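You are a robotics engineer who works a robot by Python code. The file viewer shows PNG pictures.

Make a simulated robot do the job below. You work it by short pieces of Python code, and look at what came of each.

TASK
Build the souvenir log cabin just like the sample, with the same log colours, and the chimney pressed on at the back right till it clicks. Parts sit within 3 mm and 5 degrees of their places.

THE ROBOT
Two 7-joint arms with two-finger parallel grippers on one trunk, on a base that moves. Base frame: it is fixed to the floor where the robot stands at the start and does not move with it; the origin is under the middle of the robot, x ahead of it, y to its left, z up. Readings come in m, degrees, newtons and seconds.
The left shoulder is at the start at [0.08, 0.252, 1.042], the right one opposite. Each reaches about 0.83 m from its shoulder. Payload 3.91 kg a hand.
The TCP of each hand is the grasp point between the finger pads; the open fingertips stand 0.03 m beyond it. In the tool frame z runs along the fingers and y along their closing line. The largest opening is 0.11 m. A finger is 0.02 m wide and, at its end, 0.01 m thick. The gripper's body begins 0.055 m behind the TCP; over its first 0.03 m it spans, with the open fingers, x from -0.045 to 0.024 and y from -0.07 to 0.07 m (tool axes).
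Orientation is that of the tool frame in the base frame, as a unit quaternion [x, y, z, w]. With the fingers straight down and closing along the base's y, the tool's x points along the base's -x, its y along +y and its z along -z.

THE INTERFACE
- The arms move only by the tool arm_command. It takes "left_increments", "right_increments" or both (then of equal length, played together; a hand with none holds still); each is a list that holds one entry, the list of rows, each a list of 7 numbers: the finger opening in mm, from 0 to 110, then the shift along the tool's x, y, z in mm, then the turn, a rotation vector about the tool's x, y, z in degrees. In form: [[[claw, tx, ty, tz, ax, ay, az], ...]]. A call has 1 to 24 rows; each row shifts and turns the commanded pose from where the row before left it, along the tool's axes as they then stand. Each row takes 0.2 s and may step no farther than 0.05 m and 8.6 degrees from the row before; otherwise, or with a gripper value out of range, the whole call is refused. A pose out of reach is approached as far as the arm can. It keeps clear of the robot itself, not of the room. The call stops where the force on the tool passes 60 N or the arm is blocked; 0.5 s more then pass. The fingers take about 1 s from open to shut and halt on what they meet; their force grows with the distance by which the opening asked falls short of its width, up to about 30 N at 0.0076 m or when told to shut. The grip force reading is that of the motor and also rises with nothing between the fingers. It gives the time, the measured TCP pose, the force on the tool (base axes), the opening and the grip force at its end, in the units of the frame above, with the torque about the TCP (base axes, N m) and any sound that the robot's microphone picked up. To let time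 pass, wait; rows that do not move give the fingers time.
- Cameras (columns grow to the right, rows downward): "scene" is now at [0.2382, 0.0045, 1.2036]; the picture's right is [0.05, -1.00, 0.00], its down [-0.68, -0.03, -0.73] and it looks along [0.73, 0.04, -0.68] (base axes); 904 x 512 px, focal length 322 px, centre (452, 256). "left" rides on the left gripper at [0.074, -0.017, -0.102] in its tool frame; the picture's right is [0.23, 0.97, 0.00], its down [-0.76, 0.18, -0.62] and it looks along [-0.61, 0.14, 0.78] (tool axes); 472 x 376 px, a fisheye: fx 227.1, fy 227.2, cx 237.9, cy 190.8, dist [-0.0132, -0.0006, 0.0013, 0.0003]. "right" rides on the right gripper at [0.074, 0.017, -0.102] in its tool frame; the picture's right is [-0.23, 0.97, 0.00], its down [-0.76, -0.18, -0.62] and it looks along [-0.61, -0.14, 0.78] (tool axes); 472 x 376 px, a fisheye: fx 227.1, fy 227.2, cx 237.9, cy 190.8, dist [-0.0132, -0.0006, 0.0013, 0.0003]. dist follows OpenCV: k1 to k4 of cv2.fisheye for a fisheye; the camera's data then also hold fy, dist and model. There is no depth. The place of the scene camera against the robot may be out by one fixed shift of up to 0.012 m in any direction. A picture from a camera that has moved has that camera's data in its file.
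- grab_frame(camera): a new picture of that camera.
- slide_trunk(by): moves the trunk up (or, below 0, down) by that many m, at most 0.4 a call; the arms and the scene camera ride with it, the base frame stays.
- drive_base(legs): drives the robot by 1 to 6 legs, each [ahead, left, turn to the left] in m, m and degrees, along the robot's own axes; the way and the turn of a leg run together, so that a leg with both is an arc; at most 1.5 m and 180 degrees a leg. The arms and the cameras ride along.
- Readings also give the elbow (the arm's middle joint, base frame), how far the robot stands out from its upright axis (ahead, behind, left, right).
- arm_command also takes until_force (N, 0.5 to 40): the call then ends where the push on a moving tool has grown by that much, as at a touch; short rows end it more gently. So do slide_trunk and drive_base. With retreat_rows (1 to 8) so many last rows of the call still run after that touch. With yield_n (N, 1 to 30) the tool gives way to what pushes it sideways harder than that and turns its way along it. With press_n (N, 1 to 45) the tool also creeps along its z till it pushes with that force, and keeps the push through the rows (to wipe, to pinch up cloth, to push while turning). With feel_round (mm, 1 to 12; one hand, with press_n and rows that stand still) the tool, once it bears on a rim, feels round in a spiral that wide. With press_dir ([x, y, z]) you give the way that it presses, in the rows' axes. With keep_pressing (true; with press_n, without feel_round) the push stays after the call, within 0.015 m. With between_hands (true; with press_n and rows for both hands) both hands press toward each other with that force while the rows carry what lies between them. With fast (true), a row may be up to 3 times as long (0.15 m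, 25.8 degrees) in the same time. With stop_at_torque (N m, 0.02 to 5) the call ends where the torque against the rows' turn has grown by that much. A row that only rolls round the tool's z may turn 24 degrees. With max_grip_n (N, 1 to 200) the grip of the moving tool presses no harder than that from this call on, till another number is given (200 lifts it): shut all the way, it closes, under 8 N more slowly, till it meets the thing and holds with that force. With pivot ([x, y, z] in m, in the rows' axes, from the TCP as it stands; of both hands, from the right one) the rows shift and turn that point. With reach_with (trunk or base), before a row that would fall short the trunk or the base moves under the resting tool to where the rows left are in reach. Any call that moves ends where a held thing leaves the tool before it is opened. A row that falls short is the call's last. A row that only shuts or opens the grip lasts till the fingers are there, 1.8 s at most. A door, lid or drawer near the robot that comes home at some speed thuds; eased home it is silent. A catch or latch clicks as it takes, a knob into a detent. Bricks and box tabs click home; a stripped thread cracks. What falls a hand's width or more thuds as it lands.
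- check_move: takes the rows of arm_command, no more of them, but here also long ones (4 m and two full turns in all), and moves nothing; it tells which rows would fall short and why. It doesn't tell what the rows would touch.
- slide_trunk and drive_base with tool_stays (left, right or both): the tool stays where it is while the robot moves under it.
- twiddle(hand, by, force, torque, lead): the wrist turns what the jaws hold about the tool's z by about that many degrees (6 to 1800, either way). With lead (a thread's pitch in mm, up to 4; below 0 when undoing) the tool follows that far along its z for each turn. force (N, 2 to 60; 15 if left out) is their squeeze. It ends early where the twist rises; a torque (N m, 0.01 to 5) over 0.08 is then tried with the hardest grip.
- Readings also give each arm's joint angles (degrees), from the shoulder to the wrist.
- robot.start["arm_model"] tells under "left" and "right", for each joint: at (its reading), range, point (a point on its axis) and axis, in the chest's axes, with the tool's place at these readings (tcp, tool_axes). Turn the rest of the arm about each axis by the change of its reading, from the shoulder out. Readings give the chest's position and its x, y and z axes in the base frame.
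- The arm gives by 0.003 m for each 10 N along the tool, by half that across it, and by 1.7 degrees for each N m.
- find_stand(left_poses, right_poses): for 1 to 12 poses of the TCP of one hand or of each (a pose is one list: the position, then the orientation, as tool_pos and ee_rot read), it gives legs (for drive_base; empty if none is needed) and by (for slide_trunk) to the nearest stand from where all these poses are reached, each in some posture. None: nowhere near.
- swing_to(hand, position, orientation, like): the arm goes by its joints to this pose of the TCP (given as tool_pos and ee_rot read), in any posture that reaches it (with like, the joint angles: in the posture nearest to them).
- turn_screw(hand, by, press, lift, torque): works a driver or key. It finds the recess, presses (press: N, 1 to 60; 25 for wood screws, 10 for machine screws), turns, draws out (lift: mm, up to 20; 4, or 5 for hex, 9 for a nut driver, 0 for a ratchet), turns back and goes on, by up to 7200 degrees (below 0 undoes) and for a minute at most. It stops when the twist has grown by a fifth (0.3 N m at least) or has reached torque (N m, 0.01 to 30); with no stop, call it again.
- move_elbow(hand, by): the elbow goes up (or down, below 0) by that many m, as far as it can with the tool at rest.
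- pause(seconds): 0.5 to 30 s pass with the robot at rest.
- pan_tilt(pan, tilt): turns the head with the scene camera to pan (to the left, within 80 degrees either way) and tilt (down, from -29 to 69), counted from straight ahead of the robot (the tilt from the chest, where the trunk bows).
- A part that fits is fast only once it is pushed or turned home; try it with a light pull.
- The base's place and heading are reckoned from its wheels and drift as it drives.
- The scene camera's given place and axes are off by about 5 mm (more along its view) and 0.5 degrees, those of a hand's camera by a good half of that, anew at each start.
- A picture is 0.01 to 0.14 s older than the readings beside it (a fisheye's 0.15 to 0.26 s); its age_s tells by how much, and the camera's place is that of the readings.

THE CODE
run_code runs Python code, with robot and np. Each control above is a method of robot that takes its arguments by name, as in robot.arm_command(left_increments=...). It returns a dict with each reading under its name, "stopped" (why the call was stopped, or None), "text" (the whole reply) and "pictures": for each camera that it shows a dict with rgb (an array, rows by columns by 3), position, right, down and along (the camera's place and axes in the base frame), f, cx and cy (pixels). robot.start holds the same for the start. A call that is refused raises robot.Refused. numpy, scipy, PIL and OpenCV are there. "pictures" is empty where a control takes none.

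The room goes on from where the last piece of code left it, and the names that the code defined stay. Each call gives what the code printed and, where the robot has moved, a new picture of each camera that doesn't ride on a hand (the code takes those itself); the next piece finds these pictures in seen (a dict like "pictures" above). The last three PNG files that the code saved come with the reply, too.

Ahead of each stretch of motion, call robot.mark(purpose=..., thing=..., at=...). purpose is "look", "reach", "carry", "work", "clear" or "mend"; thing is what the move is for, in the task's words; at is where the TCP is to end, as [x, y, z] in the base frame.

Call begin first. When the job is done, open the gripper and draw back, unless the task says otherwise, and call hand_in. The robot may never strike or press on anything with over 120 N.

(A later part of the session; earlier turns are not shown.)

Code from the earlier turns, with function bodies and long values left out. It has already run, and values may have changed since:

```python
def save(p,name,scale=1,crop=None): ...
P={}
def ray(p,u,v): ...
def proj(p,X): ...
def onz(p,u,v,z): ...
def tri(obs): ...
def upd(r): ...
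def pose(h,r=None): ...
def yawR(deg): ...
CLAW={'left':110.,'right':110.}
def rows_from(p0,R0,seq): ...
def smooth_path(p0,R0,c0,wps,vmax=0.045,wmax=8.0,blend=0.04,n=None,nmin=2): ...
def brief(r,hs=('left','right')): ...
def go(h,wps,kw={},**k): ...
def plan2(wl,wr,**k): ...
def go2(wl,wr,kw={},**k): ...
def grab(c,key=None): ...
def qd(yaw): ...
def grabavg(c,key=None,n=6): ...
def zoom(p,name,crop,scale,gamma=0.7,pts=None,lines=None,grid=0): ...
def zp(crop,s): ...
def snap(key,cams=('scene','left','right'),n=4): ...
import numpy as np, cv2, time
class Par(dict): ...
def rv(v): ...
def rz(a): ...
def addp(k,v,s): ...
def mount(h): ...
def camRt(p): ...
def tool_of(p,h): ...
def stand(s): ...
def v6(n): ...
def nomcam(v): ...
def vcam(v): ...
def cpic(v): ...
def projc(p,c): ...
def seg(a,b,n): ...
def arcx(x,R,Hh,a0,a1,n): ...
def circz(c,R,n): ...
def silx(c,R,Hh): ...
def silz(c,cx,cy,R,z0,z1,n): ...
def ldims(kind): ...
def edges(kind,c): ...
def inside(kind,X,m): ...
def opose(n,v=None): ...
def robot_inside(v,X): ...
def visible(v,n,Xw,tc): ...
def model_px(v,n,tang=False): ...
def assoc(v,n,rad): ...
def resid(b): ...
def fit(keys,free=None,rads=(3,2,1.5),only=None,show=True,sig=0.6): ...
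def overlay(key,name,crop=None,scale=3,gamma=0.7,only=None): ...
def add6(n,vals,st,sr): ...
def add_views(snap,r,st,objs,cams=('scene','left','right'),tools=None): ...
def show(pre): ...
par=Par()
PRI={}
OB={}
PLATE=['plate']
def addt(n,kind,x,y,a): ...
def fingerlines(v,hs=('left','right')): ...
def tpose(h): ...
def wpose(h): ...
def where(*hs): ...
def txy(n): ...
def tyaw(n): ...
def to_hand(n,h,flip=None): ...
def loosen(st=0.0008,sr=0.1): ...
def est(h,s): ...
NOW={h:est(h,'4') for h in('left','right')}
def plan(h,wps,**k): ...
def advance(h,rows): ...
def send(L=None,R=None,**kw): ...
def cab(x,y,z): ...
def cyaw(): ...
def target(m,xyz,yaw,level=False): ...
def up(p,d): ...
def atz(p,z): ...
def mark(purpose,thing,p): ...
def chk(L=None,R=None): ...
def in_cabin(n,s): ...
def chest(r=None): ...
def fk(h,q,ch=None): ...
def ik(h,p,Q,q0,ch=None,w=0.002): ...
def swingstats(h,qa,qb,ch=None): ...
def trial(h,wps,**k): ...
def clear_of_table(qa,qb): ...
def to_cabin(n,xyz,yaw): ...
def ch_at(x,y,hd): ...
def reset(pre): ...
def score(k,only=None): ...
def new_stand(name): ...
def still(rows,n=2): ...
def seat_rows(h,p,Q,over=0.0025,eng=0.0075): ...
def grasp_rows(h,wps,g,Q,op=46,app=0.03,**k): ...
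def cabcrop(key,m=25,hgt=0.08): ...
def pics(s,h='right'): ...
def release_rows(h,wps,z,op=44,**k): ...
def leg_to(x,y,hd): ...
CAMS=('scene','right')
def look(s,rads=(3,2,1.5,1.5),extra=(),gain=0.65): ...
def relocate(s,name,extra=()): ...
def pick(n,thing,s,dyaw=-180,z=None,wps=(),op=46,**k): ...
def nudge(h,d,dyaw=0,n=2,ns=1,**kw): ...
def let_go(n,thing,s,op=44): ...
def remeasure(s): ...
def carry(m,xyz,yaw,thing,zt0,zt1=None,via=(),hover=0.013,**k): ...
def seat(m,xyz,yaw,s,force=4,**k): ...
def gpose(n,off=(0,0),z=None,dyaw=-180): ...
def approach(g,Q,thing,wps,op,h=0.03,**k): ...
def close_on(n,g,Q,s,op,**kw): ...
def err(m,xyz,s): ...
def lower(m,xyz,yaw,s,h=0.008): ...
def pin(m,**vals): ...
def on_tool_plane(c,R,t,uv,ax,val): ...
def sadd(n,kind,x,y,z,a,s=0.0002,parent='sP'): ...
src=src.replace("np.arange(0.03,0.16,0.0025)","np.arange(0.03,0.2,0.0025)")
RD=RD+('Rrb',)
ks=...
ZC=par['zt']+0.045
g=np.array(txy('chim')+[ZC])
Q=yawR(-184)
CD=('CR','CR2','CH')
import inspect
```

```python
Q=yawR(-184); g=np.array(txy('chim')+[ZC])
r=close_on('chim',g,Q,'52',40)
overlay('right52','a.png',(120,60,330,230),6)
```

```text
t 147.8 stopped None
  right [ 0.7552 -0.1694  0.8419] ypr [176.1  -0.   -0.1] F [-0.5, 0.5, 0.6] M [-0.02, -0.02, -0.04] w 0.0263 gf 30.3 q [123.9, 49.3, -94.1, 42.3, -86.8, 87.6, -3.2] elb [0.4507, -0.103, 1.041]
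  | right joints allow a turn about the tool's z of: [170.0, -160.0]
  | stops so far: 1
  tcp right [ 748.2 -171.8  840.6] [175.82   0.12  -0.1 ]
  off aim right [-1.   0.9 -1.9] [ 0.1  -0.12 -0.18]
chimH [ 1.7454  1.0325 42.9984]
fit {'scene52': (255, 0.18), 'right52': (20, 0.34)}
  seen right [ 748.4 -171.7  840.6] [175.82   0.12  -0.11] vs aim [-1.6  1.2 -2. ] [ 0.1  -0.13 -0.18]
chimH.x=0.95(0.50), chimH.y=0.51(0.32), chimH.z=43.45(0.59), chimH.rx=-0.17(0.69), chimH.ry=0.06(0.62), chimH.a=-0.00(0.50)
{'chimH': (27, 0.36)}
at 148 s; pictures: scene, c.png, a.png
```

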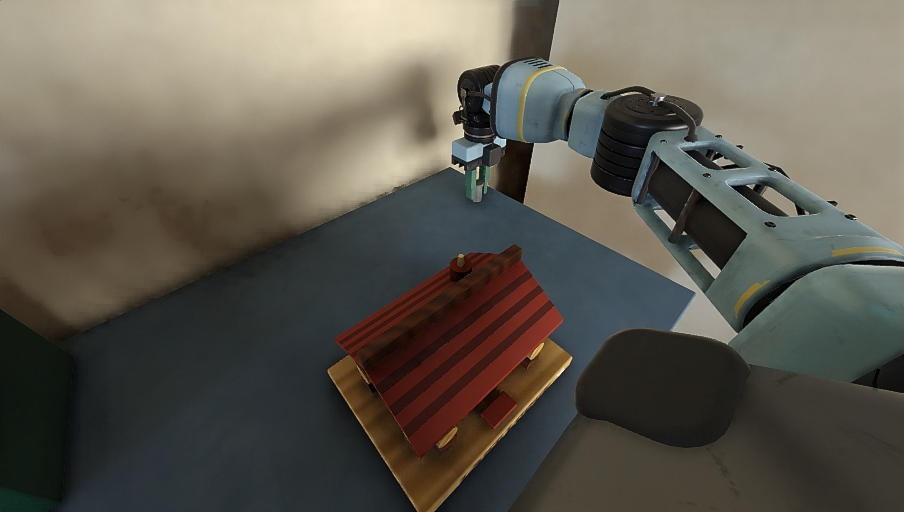

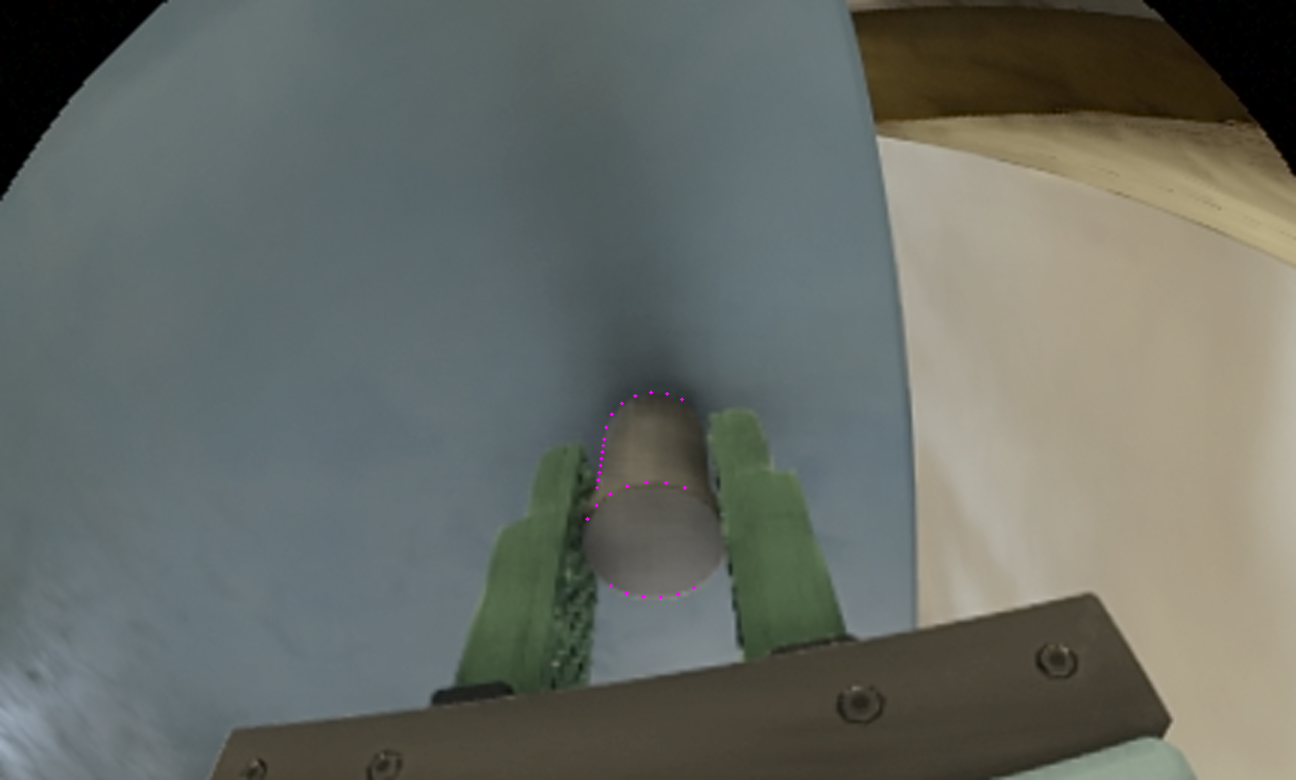

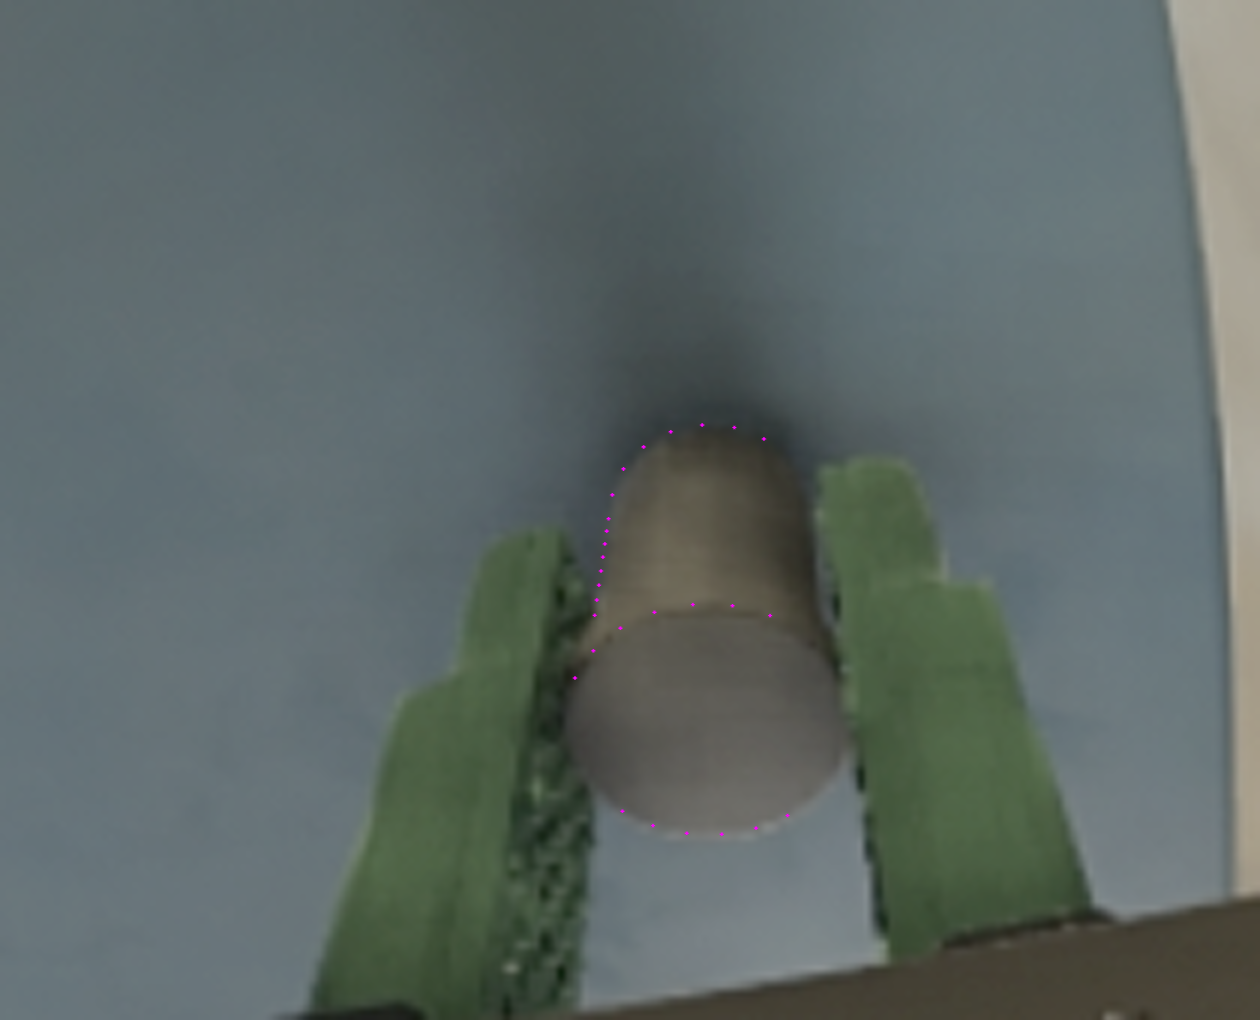

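```python
def pegT():
    R,t=opose('roofC'); Rp,_=opose(PLATE[0])
    w=t+R@np.array([par['Kx'],par['Ky'],par['Kz']]); return Rp.T@(w-cab(0,0,0))
T=pegT(); print(T*1000, cab(*T))
print(target('chimH',T,-180)[0], cyaw())
r=carry('chimH',T,-180,'chimney',0.915,1.04,hover=0.023)
look('53',gain=0.55,extra=('roofC.',)); in_cabin('chimH','53'); T=pegT(); print(T*1000, err('chimH',T,'53'))
print(score('right53'),score('scene53'))
overlay('right53','a.png',(120,40,330,230),6); overlay('scene53','b.png',(400,160,530,310),7)
```

```text
[ 34.5448 -45.398  117.3396] [0.5311 0.1181 0.9431]
[0.5302 0.1187 0.9865] -4.127668923466175
check 17 every row is in reach
t 151.4 stopped None
  right [0.5368 0.12   1.01  ] ypr [176.1  -0.   -0.1] F [0.1, -0.1, -1.5] M [0.0, -0.02, 0.02] w 0.0263 gf 30.1 q [148.5, 59.5, -88.7, 123.0, -66.4, 101.7, 69.9] elb [0.3905, -0.1424, 1.1234]
  | right joints allow a turn about the tool's z of: [100.0, -240.0]
  | stops so far: 1
  tcp right [ 533.7  120.1 1010.2] [175.85   0.03  -0.21]
  off aim right [ 3.1  0.5 -0. ] [ 0.21 -0.05 -0.02]
fit {'scene53': (261, 0.18), 'right53': (133, 0.2)}
  seen right [ 532.9  119.6 1010.6] [175.87  -0.04  -0.19] vs aim [2.7 1.  1.1] [ 0.19  0.03 -0.  ]
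roofC.x=0.45(0.12), roofC.y=-0.14(0.14), roofC.z=62.99(0.21), roofC.rx=-0.15(0.10), roofC.ry=0.03(0.10), roofC.a=-89.75(0.07), chimH.x=0.34(0.27), chimH.y=0.28(0.22), chimH.z=43.87(0.31), chimH.rx=-0.20(0.48), chimH.ry=-0.03(0.34), chimH.a=0.00(0.50)
   chimH in cabin [ 36.56 -43.88 141.02] [-0.    0.01 -0.01]
[ 34.7849 -45.2147 117.0704] [ 1.7737  1.3373 23.9517]
{'plate': (33, 0.21), 'dsBC': (10, 0.43), 'dsAC': (13, 1.32), 'roofC': (117, 0.24), 'chimH': (28, 0.19)} {'plate': (52, 0.14), 'sillB': (4, 0.08), 'dsBC': (15, 0.15), 'dsAC': (16, 0.61), 'llBC': (11, 0.38), 'lsBC': (16, 0.21), 'lsAC': (14, 0.2), 'dl2C': (5, 0.48), 'roofC': (214, 0.22), 'chimH': (19, 0.21)}
at 151 s; pictures: scene, a.png, b.png
```

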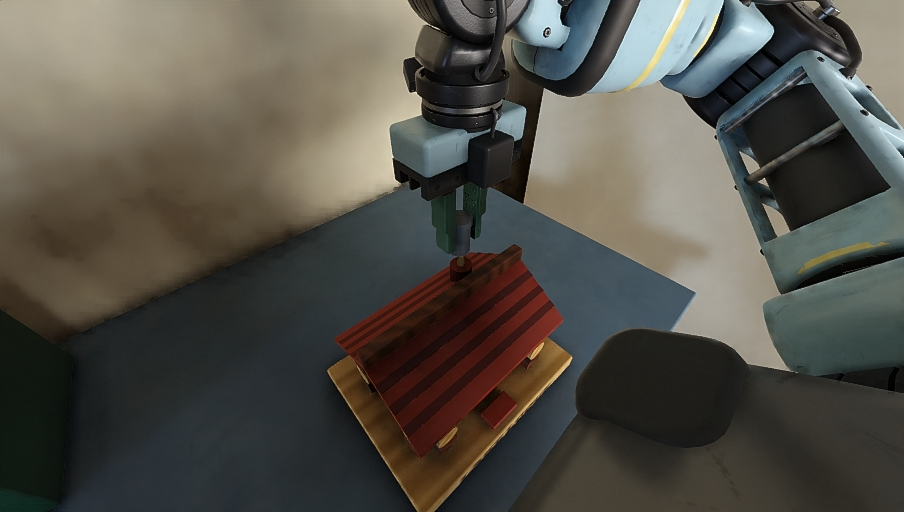

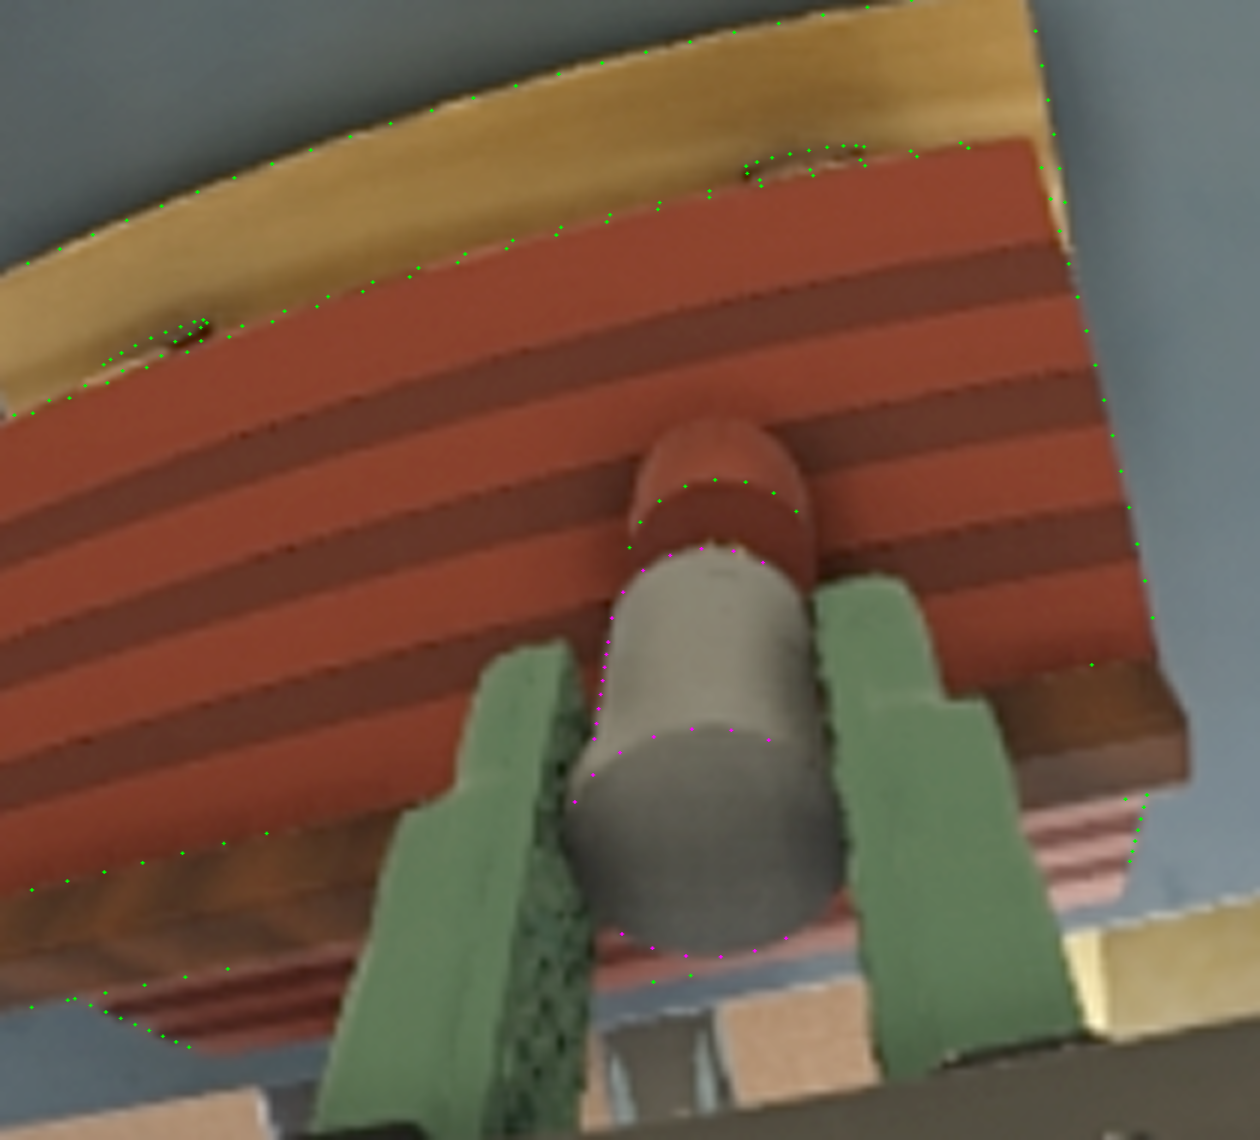

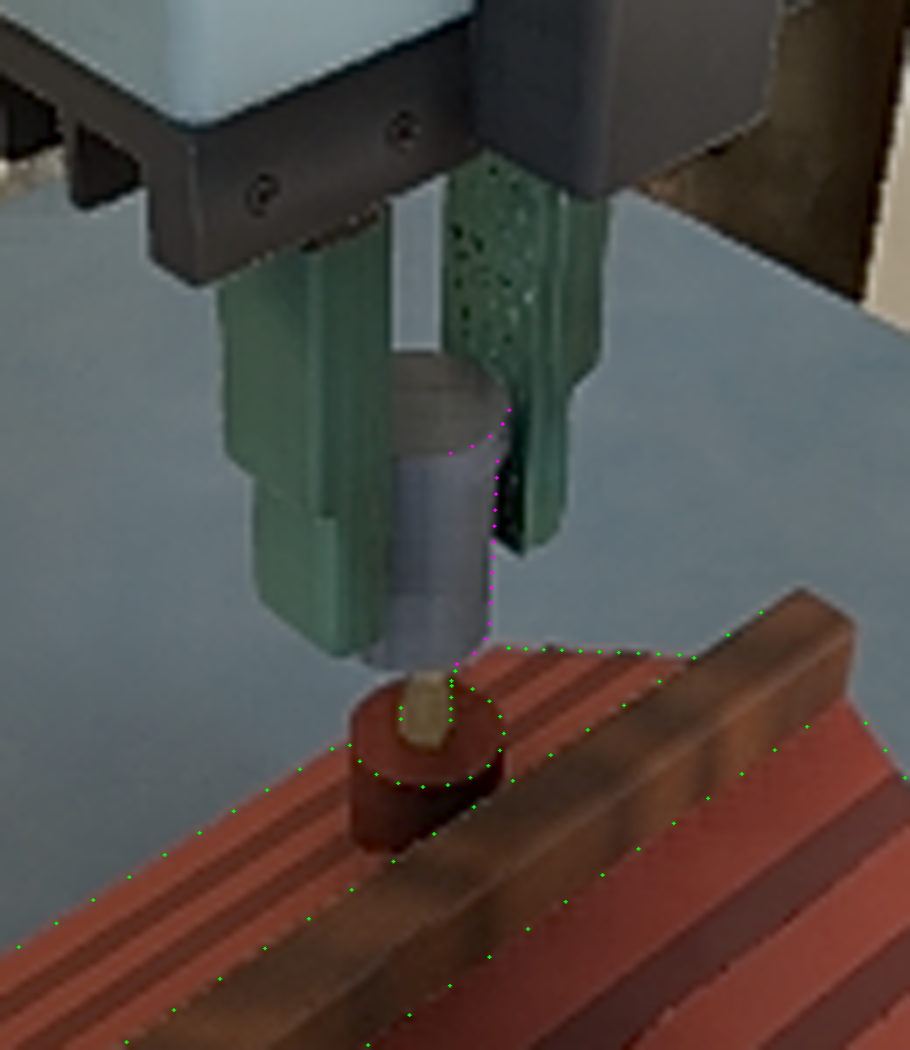

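```python
r=lower('chimH',T,-180,'54',h=0.0165)
print(err('chimH',T,'54'))
overlay('right54','a.png',(120,40,330,230),6); overlay('scene54','b.png',(420,190,510,300),10)
```

```text
t 152.3 stopped None
  right [0.5362 0.1198 1.0042] ypr [176.1  -0.   -0.1] F [0.5, 0.1, -0.6] M [0.0, 0.0, 0.01] w 0.0263 gf 29.8 q [147.9, 60.1, -88.9, 123.9, -67.1, 101.1, 70.0] elb [0.3912, -0.1429, 1.1214]
  | right joints allow a turn about the tool's z of: [100.0, -240.0]
  | stops so far: 1
  tcp right [ 530.4  118.  1002.6] [175.9    0.08  -0.28]
  off aim right [ 0.3 -0.6 -0.4] [ 0.27 -0.1   0.03]
fit {'scene54': (243, 0.19), 'right54': (125, 0.31)}
  seen right [ 531.   118.5 1003.1] [175.88   0.1   -0.32] vs aim [-0.  -0.1 -0. ] [ 0.31 -0.12  0.01]
chimH.x=0.74(0.27), chimH.y=0.31(0.25), chimH.z=42.92(0.45), chimH.rx=-0.21(0.52), chimH.ry=0.21(0.38), chimH.a=-0.00(0.50)
   chimH in cabin [ 35.25 -45.11 134.47] [0.01 0.11 0.1 ]
[ 0.4633  0.1023 17.4017]
at 152 s; pictures: scene, a.png, b.png
```

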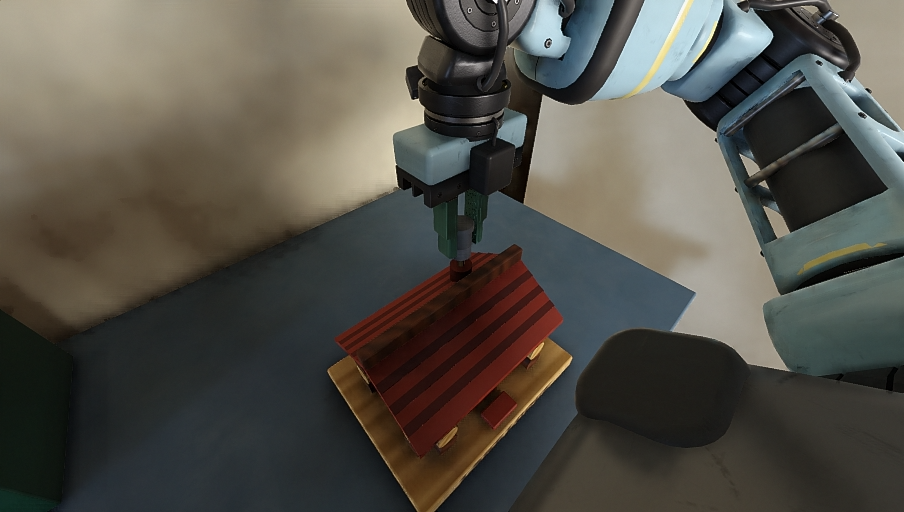

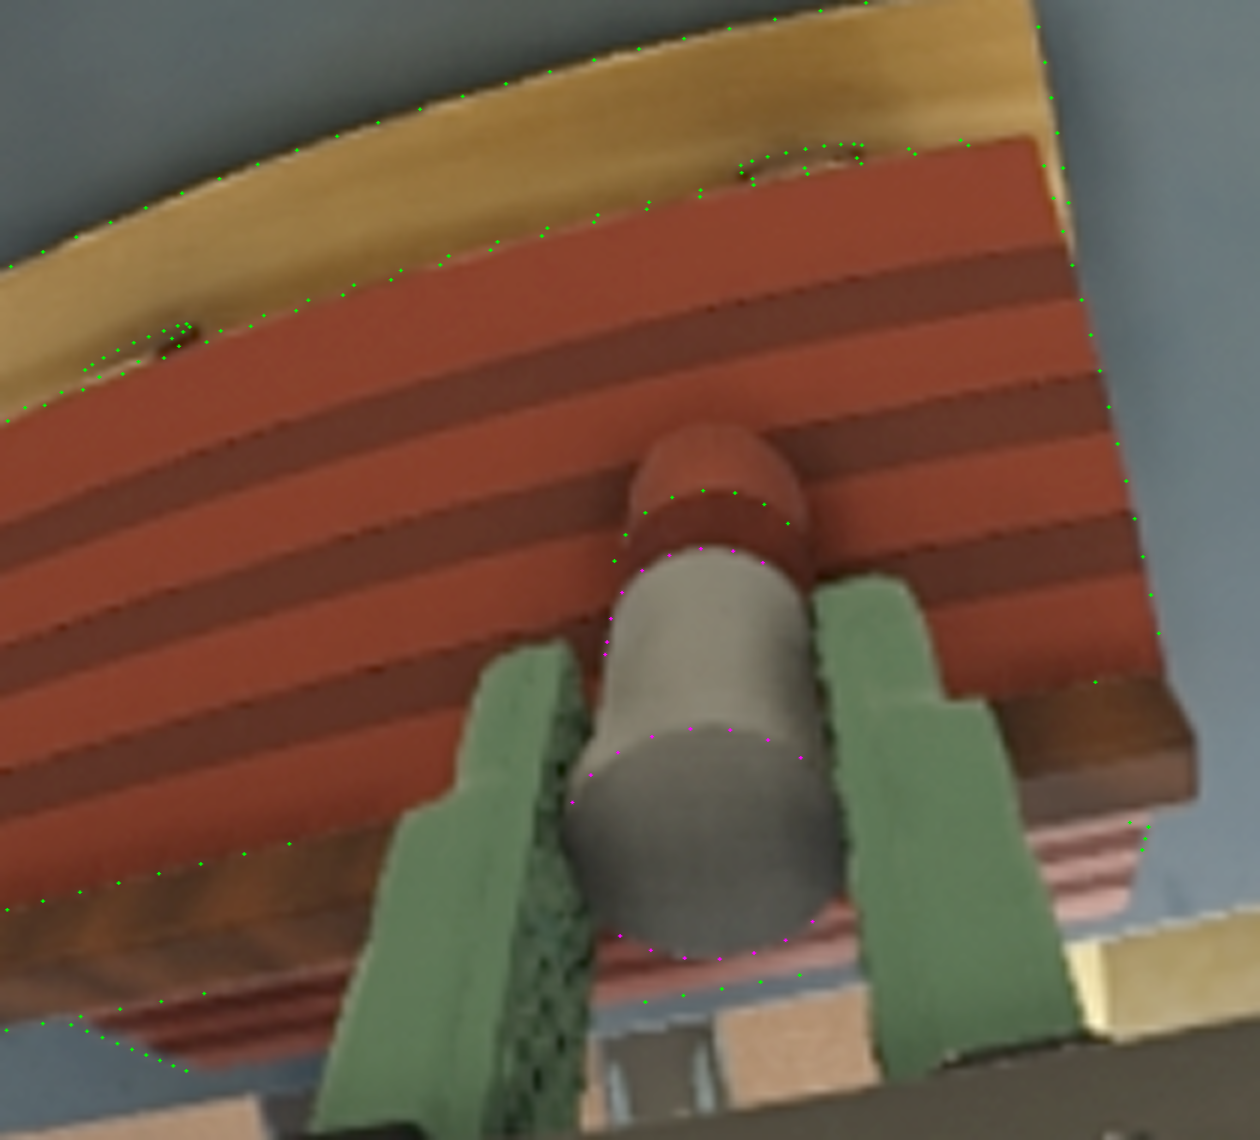

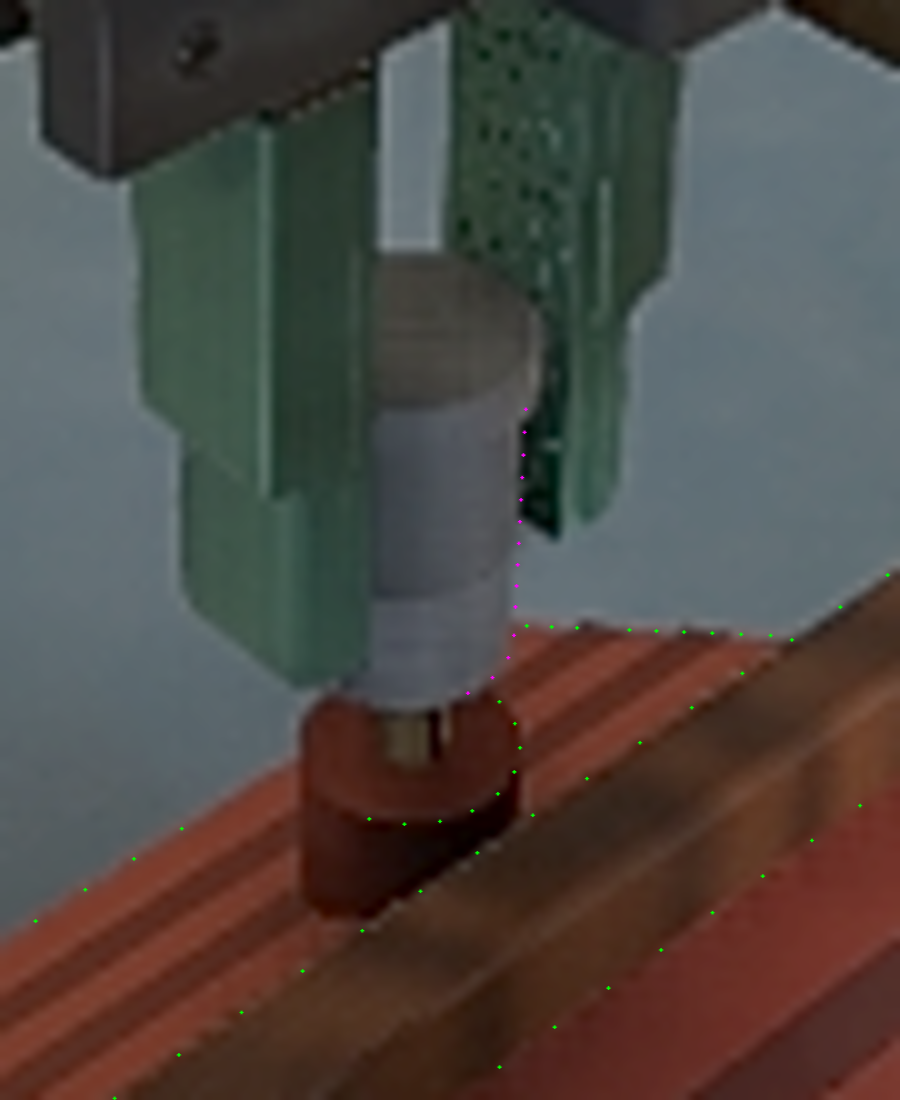

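```python
ks=[c+s for s in('53','54') for c in CAMS]
fit(ks,rads=(1.5,1.5,1.2),free=lambda k:k.startswith(tuple('v_'+x+'.' for x in ks)+('chimH.','roofC.')))
show(('chimH.','roofC.')); T=pegT(); print(T*1000,err('chimH',T,'53'),err('chimH',T,'54'))
print(est('right','54')[0],NOW['right'][0],target('chimH',T,-180)[0])
from PIL import Image
a=np.mean([robot.grab_frame(camera='scene')['pictures']['scene']['rgb'].astype(float) for i in range(4)],0)
im=Image.fromarray(np.clip((a/255)**0.65*255,0,255).astype(np.uint8)).crop((430,205,500,295)).resize((980,1260),Image.BICUBIC); im.save('a.png')
```

```text
fit {'scene53': (260, 0.18), 'right53': (134, 0.23), 'scene54': (241, 0.17), 'right54': (118, 0.24)}
roofC.x=0.57(0.09), roofC.y=-0.34(0.10), roofC.z=62.78(0.16), roofC.rx=-0.09(0.07), roofC.ry=-0.01(0.07), roofC.a=-89.77(0.05), chimH.x=0.51(0.19), chimH.y=0.35(0.17), chimH.z=43.54(0.25), chimH.rx=-0.31(0.37), chimH.ry=0.02(0.25), chimH.a=-0.00(0.50)
[ 34.836  -45.3961 116.9147] [ 1.9197  1.291  24.2625] [ 0.2503  0.1057 16.9757]
[0.531  0.1183 1.0032] [0.531  0.1185 1.0031] [0.5309 0.1185 0.9862]
at 152 s; pictures: a.png
```

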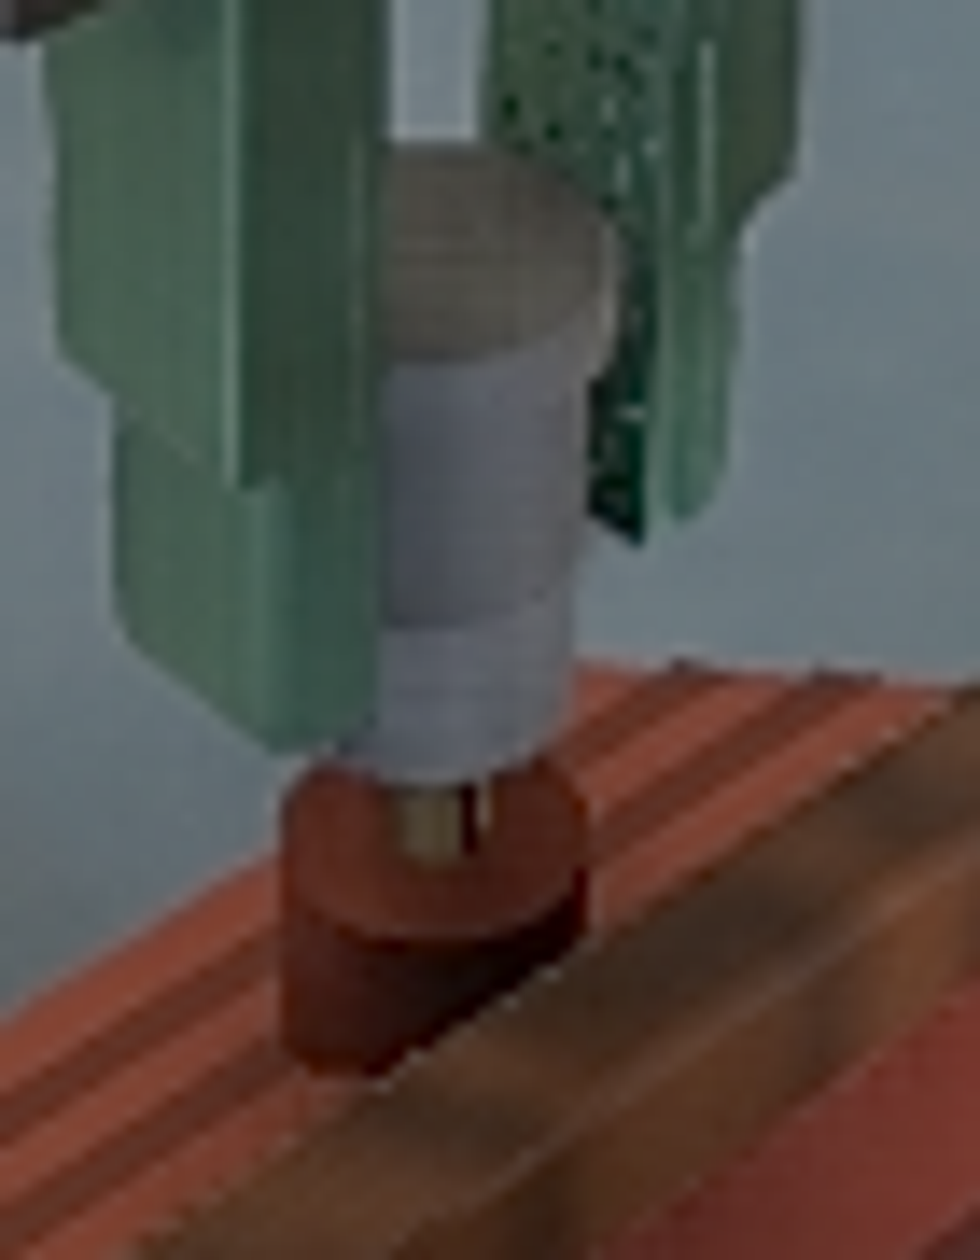

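```python
p,Q=target('chimH',T,-180); p0,Q0=NOW['right']; h0=p0[2]-p[2]
for k in('x','y','z','rx','ry'): PRI['chimH.'+k]=(par['chimH.'+k],0.0005 if k in 'xyz' else np.radians(1))
hs=np.arange(h0-0.002,-0.003,-0.002)
rows=rows_from(p0,Q0,[(up(p,h),Q0,0) for h in hs]); print(len(rows))
r=send(R=rows,until_force=4); print(r['text'])
if r['stopped']: NOW['right']=(atz(p,NOW['right'][0][2]),Q0)
look('55',rads=(2.5,2,1.5,1.5),gain=0.6,extra=('roofC.',)); in_cabin('chimH','55'); T=pegT(); print(err('chimH',T,'55'))
overlay('right55','a.png',(120,40,330,230),6); overlay('scene55','b.png',(420,190,510,300),10)
```

```text
9
t 154.6 stopped None
  right [0.5349 0.1193 0.9877] ypr [176.1  -0.   -0.2] F [0.7, -0.1, 0.7] M [0.0, -0.02, -0.01] w 0.0263 gf 30.2 q [146.0, 61.0, -89.5, 125.5, -69.2, 99.5, 70.1] elb [0.3885, -0.1453, 1.1158]
  | right joints allow a turn about the tool's z of: [100.0, -240.0]
  | heard: snap
  | stops so far: 1
  tcp right [531.2 117.7 986.4] [175.81   0.19  -0.33]
  off aim right [ 0.2 -0.8  1.3] [ 0.05 -0.1  -0.07]
time_s: 154.6
left_tool_pos: [0.4839, 0.7219, 0.9692]
left_ee_rot: [0.983, 0.183, 0.001, 0.001]
left_ft_force: [0.9, -0.6, -0.6]
left_moment: [0.01, 0.0, 0.02]
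left_gripper_width: 0.044
left_finger_force: 0.0
left_joint angles: [-8.8, 101.6, 64.1, 134.1, -68.8, 98.9, 76.5]
left_elbow: [0.2874, 0.9567, 1.1006]
right_tool_pos: [0.5349, 0.1193, 0.9877]
right_ee_rot: [0.999, -0.034, 0.0, -0.002]
right_ft_force: [0.7, -0.1, 0.7]
right_moment: [0.0, -0.02, -0.01]
right_gripper_width: 0.0263
right_finger_force: 30.2
right_joint angles: [146.0, 61.0, -89.5, 125.5, -69.2, 99.5, 70.1]
right_elbow: [0.3885, -0.1453, 1.1158]
right joints allow a turn about the tool's z of: [100.0, -240.0]
trunk travel left (down, up): [-0.304, 0.211]
robot x, y, heading: [0.1395, 0.3812, -0.3]
stands out: [0.499, 0.315, 0.643, 0.593]
chest position: [0.1994, 0.3842, 1.0522]
chest axes: [[0.8346, -0.0027, -0.5509], [0.0033, 1.0, 0.0], [0.5509, -0.0018, 0.8346]]
head pan, tilt: [-45.0, 43.0]
heard: snap
stops so far: 1
fit {'scene55': (225, 0.17), 'right55': (123, 0.21)}
  seen right [530.8 118.1 986.8] [175.79   0.14  -0.35] vs aim [-0.1 -0.4  1.7] [ 0.08 -0.06 -0.09]
roofC.x=0.41(0.13), roofC.y=-0.40(0.14), roofC.z=62.94(0.21), roofC.rx=-0.20(0.11), roofC.ry=0.12(0.10), roofC.a=-89.75(0.07), chimH.x=0.31(0.21), chimH.y=0.41(0.19), chimH.z=43.37(0.32), chimH.rx=-0.51(0.47), chimH.ry=0.31(0.35), chimH.a=-0.00(0.50)
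   chimH in cabin [ 34.67 -45.56 117.72] [-0.08  0.17 -0.16]
[-0.1182  0.0036  0.8051]
at 155 s; pictures: scene, a.png, b.png
```

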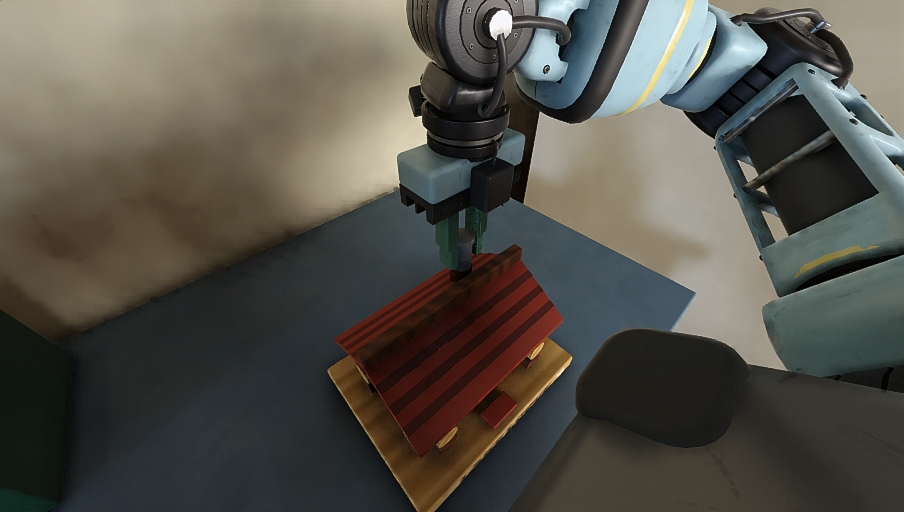

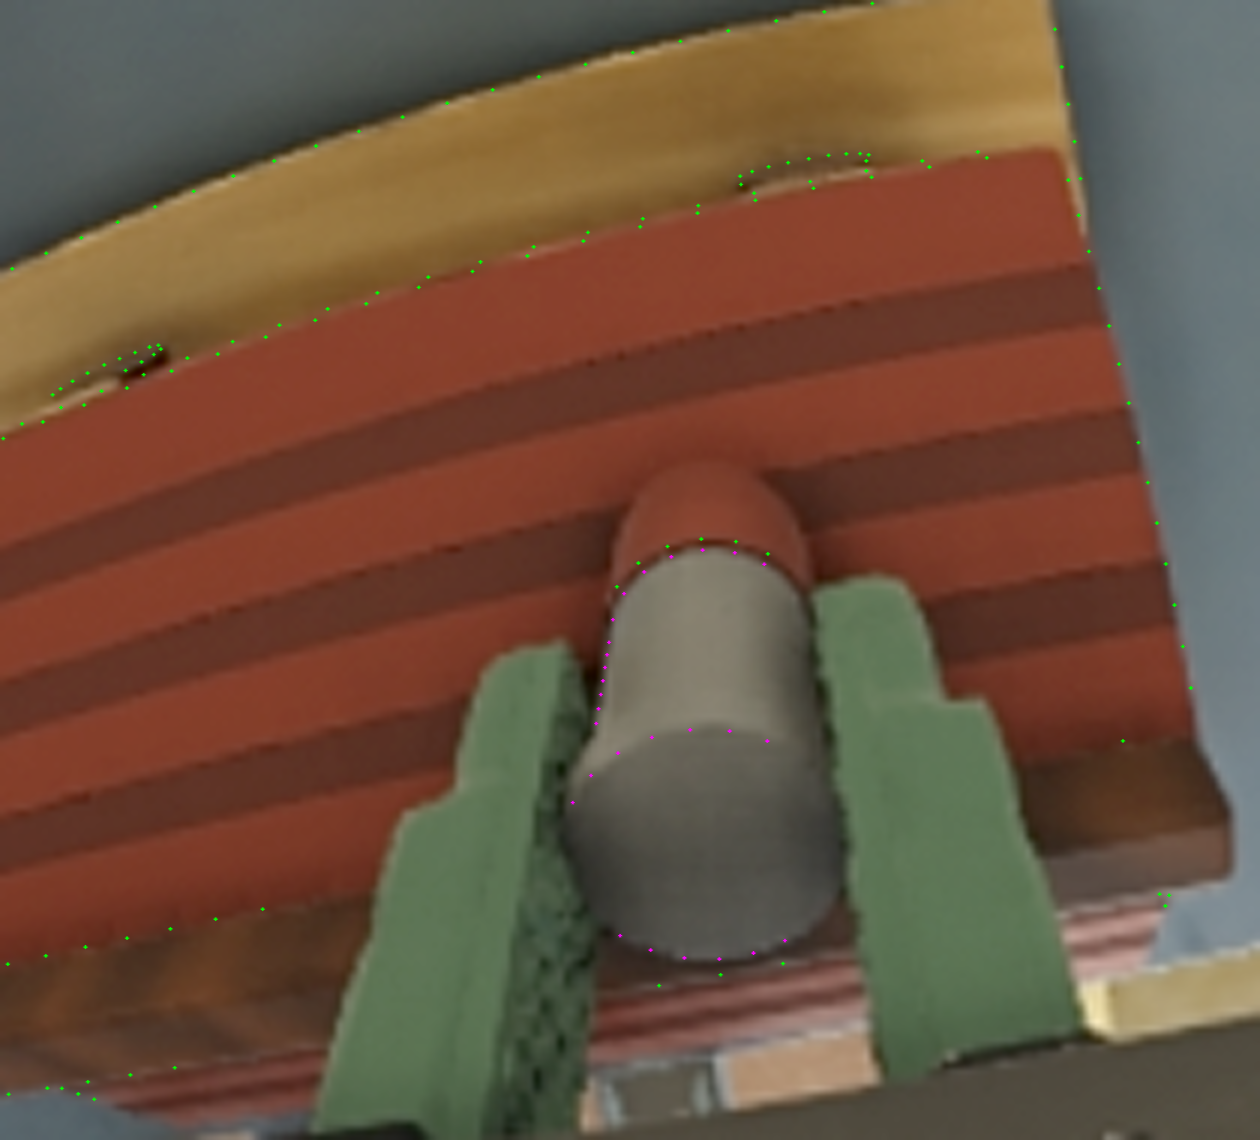

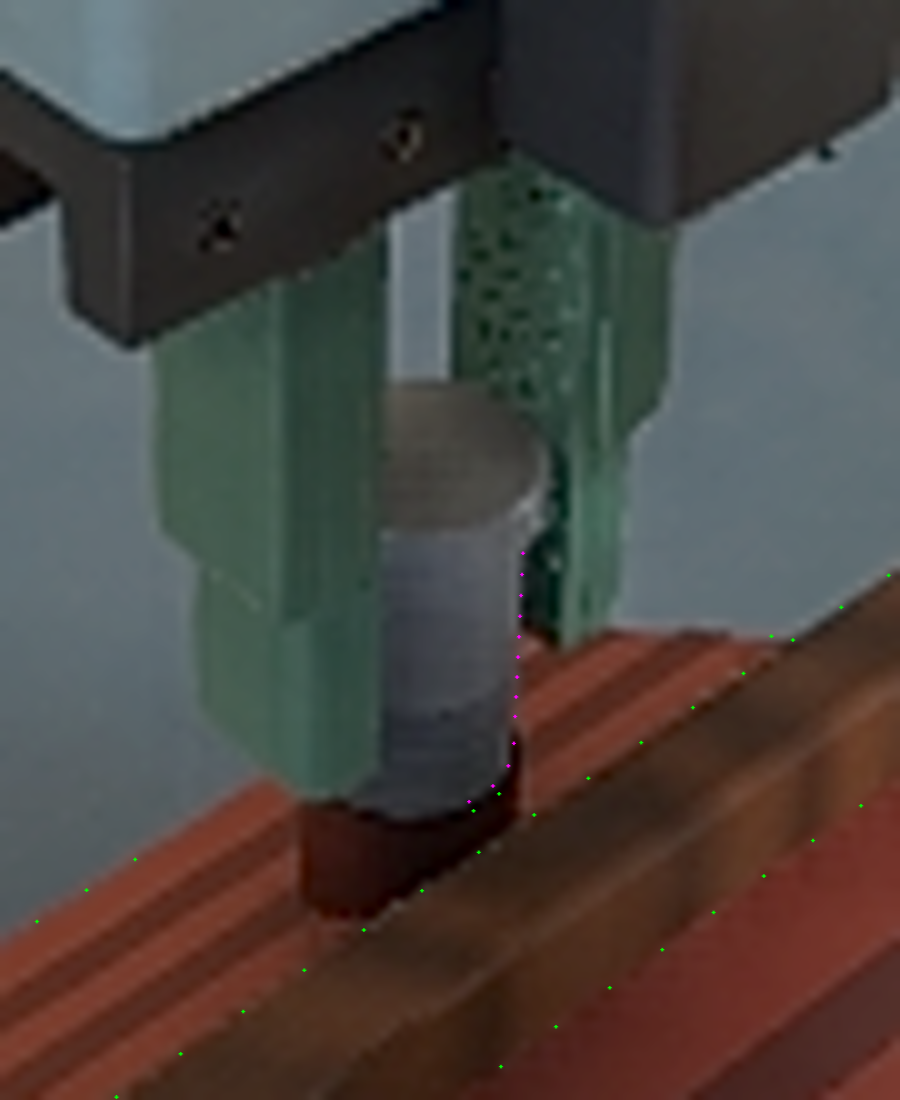

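```python
p,Q=target('chimH',T,-180)
mark('work','chimney',p)
r=send(R=[[0,0,0,0.8,0,0,0]]*3+[[0.]*7]*3,until_force=9)
print([l for l in r['text'].split('\n') if 'mean' in l or 'heard' in l])
look('56',rads=(2,1.5,1.5),gain=0,extra=('roofC.',)); in_cabin('chimH','56'); T=pegT(); print(err('chimH',T,'56'))
overlay('right56','a.png',(120,40,330,230),6); overlay('scene56','b.png',(420,190,510,300),10)
```

```text
t 156.0 stopped None
  right [0.5347 0.1192 0.9876] ypr [176.    0.1  -0.2] F [0.3, 0.0, 5.0] M [0.01, 0.0, -0.01] w 0.0263 gf 29.7 q [145.9, 61.0, -89.5, 125.6, -69.2, 99.5, 70.2] elb [0.3867, -0.1451, 1.1159]
  | right joints allow a turn about the tool's z of: [100.0, -240.0]
  | stops so far: 1
  tcp right [531.  117.7 986.3] [175.78   0.22  -0.35]
  off aim right [ 0.  -0.7  2.6] [ 0.02 -0.11 -0.05]
['left_mean force: [-0.11, -0.36, 0.24]', 'right_mean force: [0.5, -0.31, 5.16]']
fit {'scene56': (223, 0.16), 'right56': (122, 0.19)}
  seen right [530.5 118.  986.7] [175.76   0.17  -0.37] vs aim [-0.3 -0.2  2.9] [ 0.05 -0.06 -0.06]
roofC.x=0.31(0.13), roofC.y=-0.45(0.14), roofC.z=62.87(0.21), roofC.rx=-0.15(0.11), roofC.ry=0.13(0.10), roofC.a=-89.77(0.07), chimH.x=0.32(0.21), chimH.y=0.40(0.19), chimH.z=43.33(0.32), chimH.rx=-0.54(0.46), chimH.ry=0.31(0.34), chimH.a=-0.00(0.50)
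   chimH in cabin [ 34.47 -45.63 117.62] [-0.11  0.14 -0.17]
[-0.1575 -0.0052  0.7511]
at 156 s; pictures: scene, a.png, b.png
```

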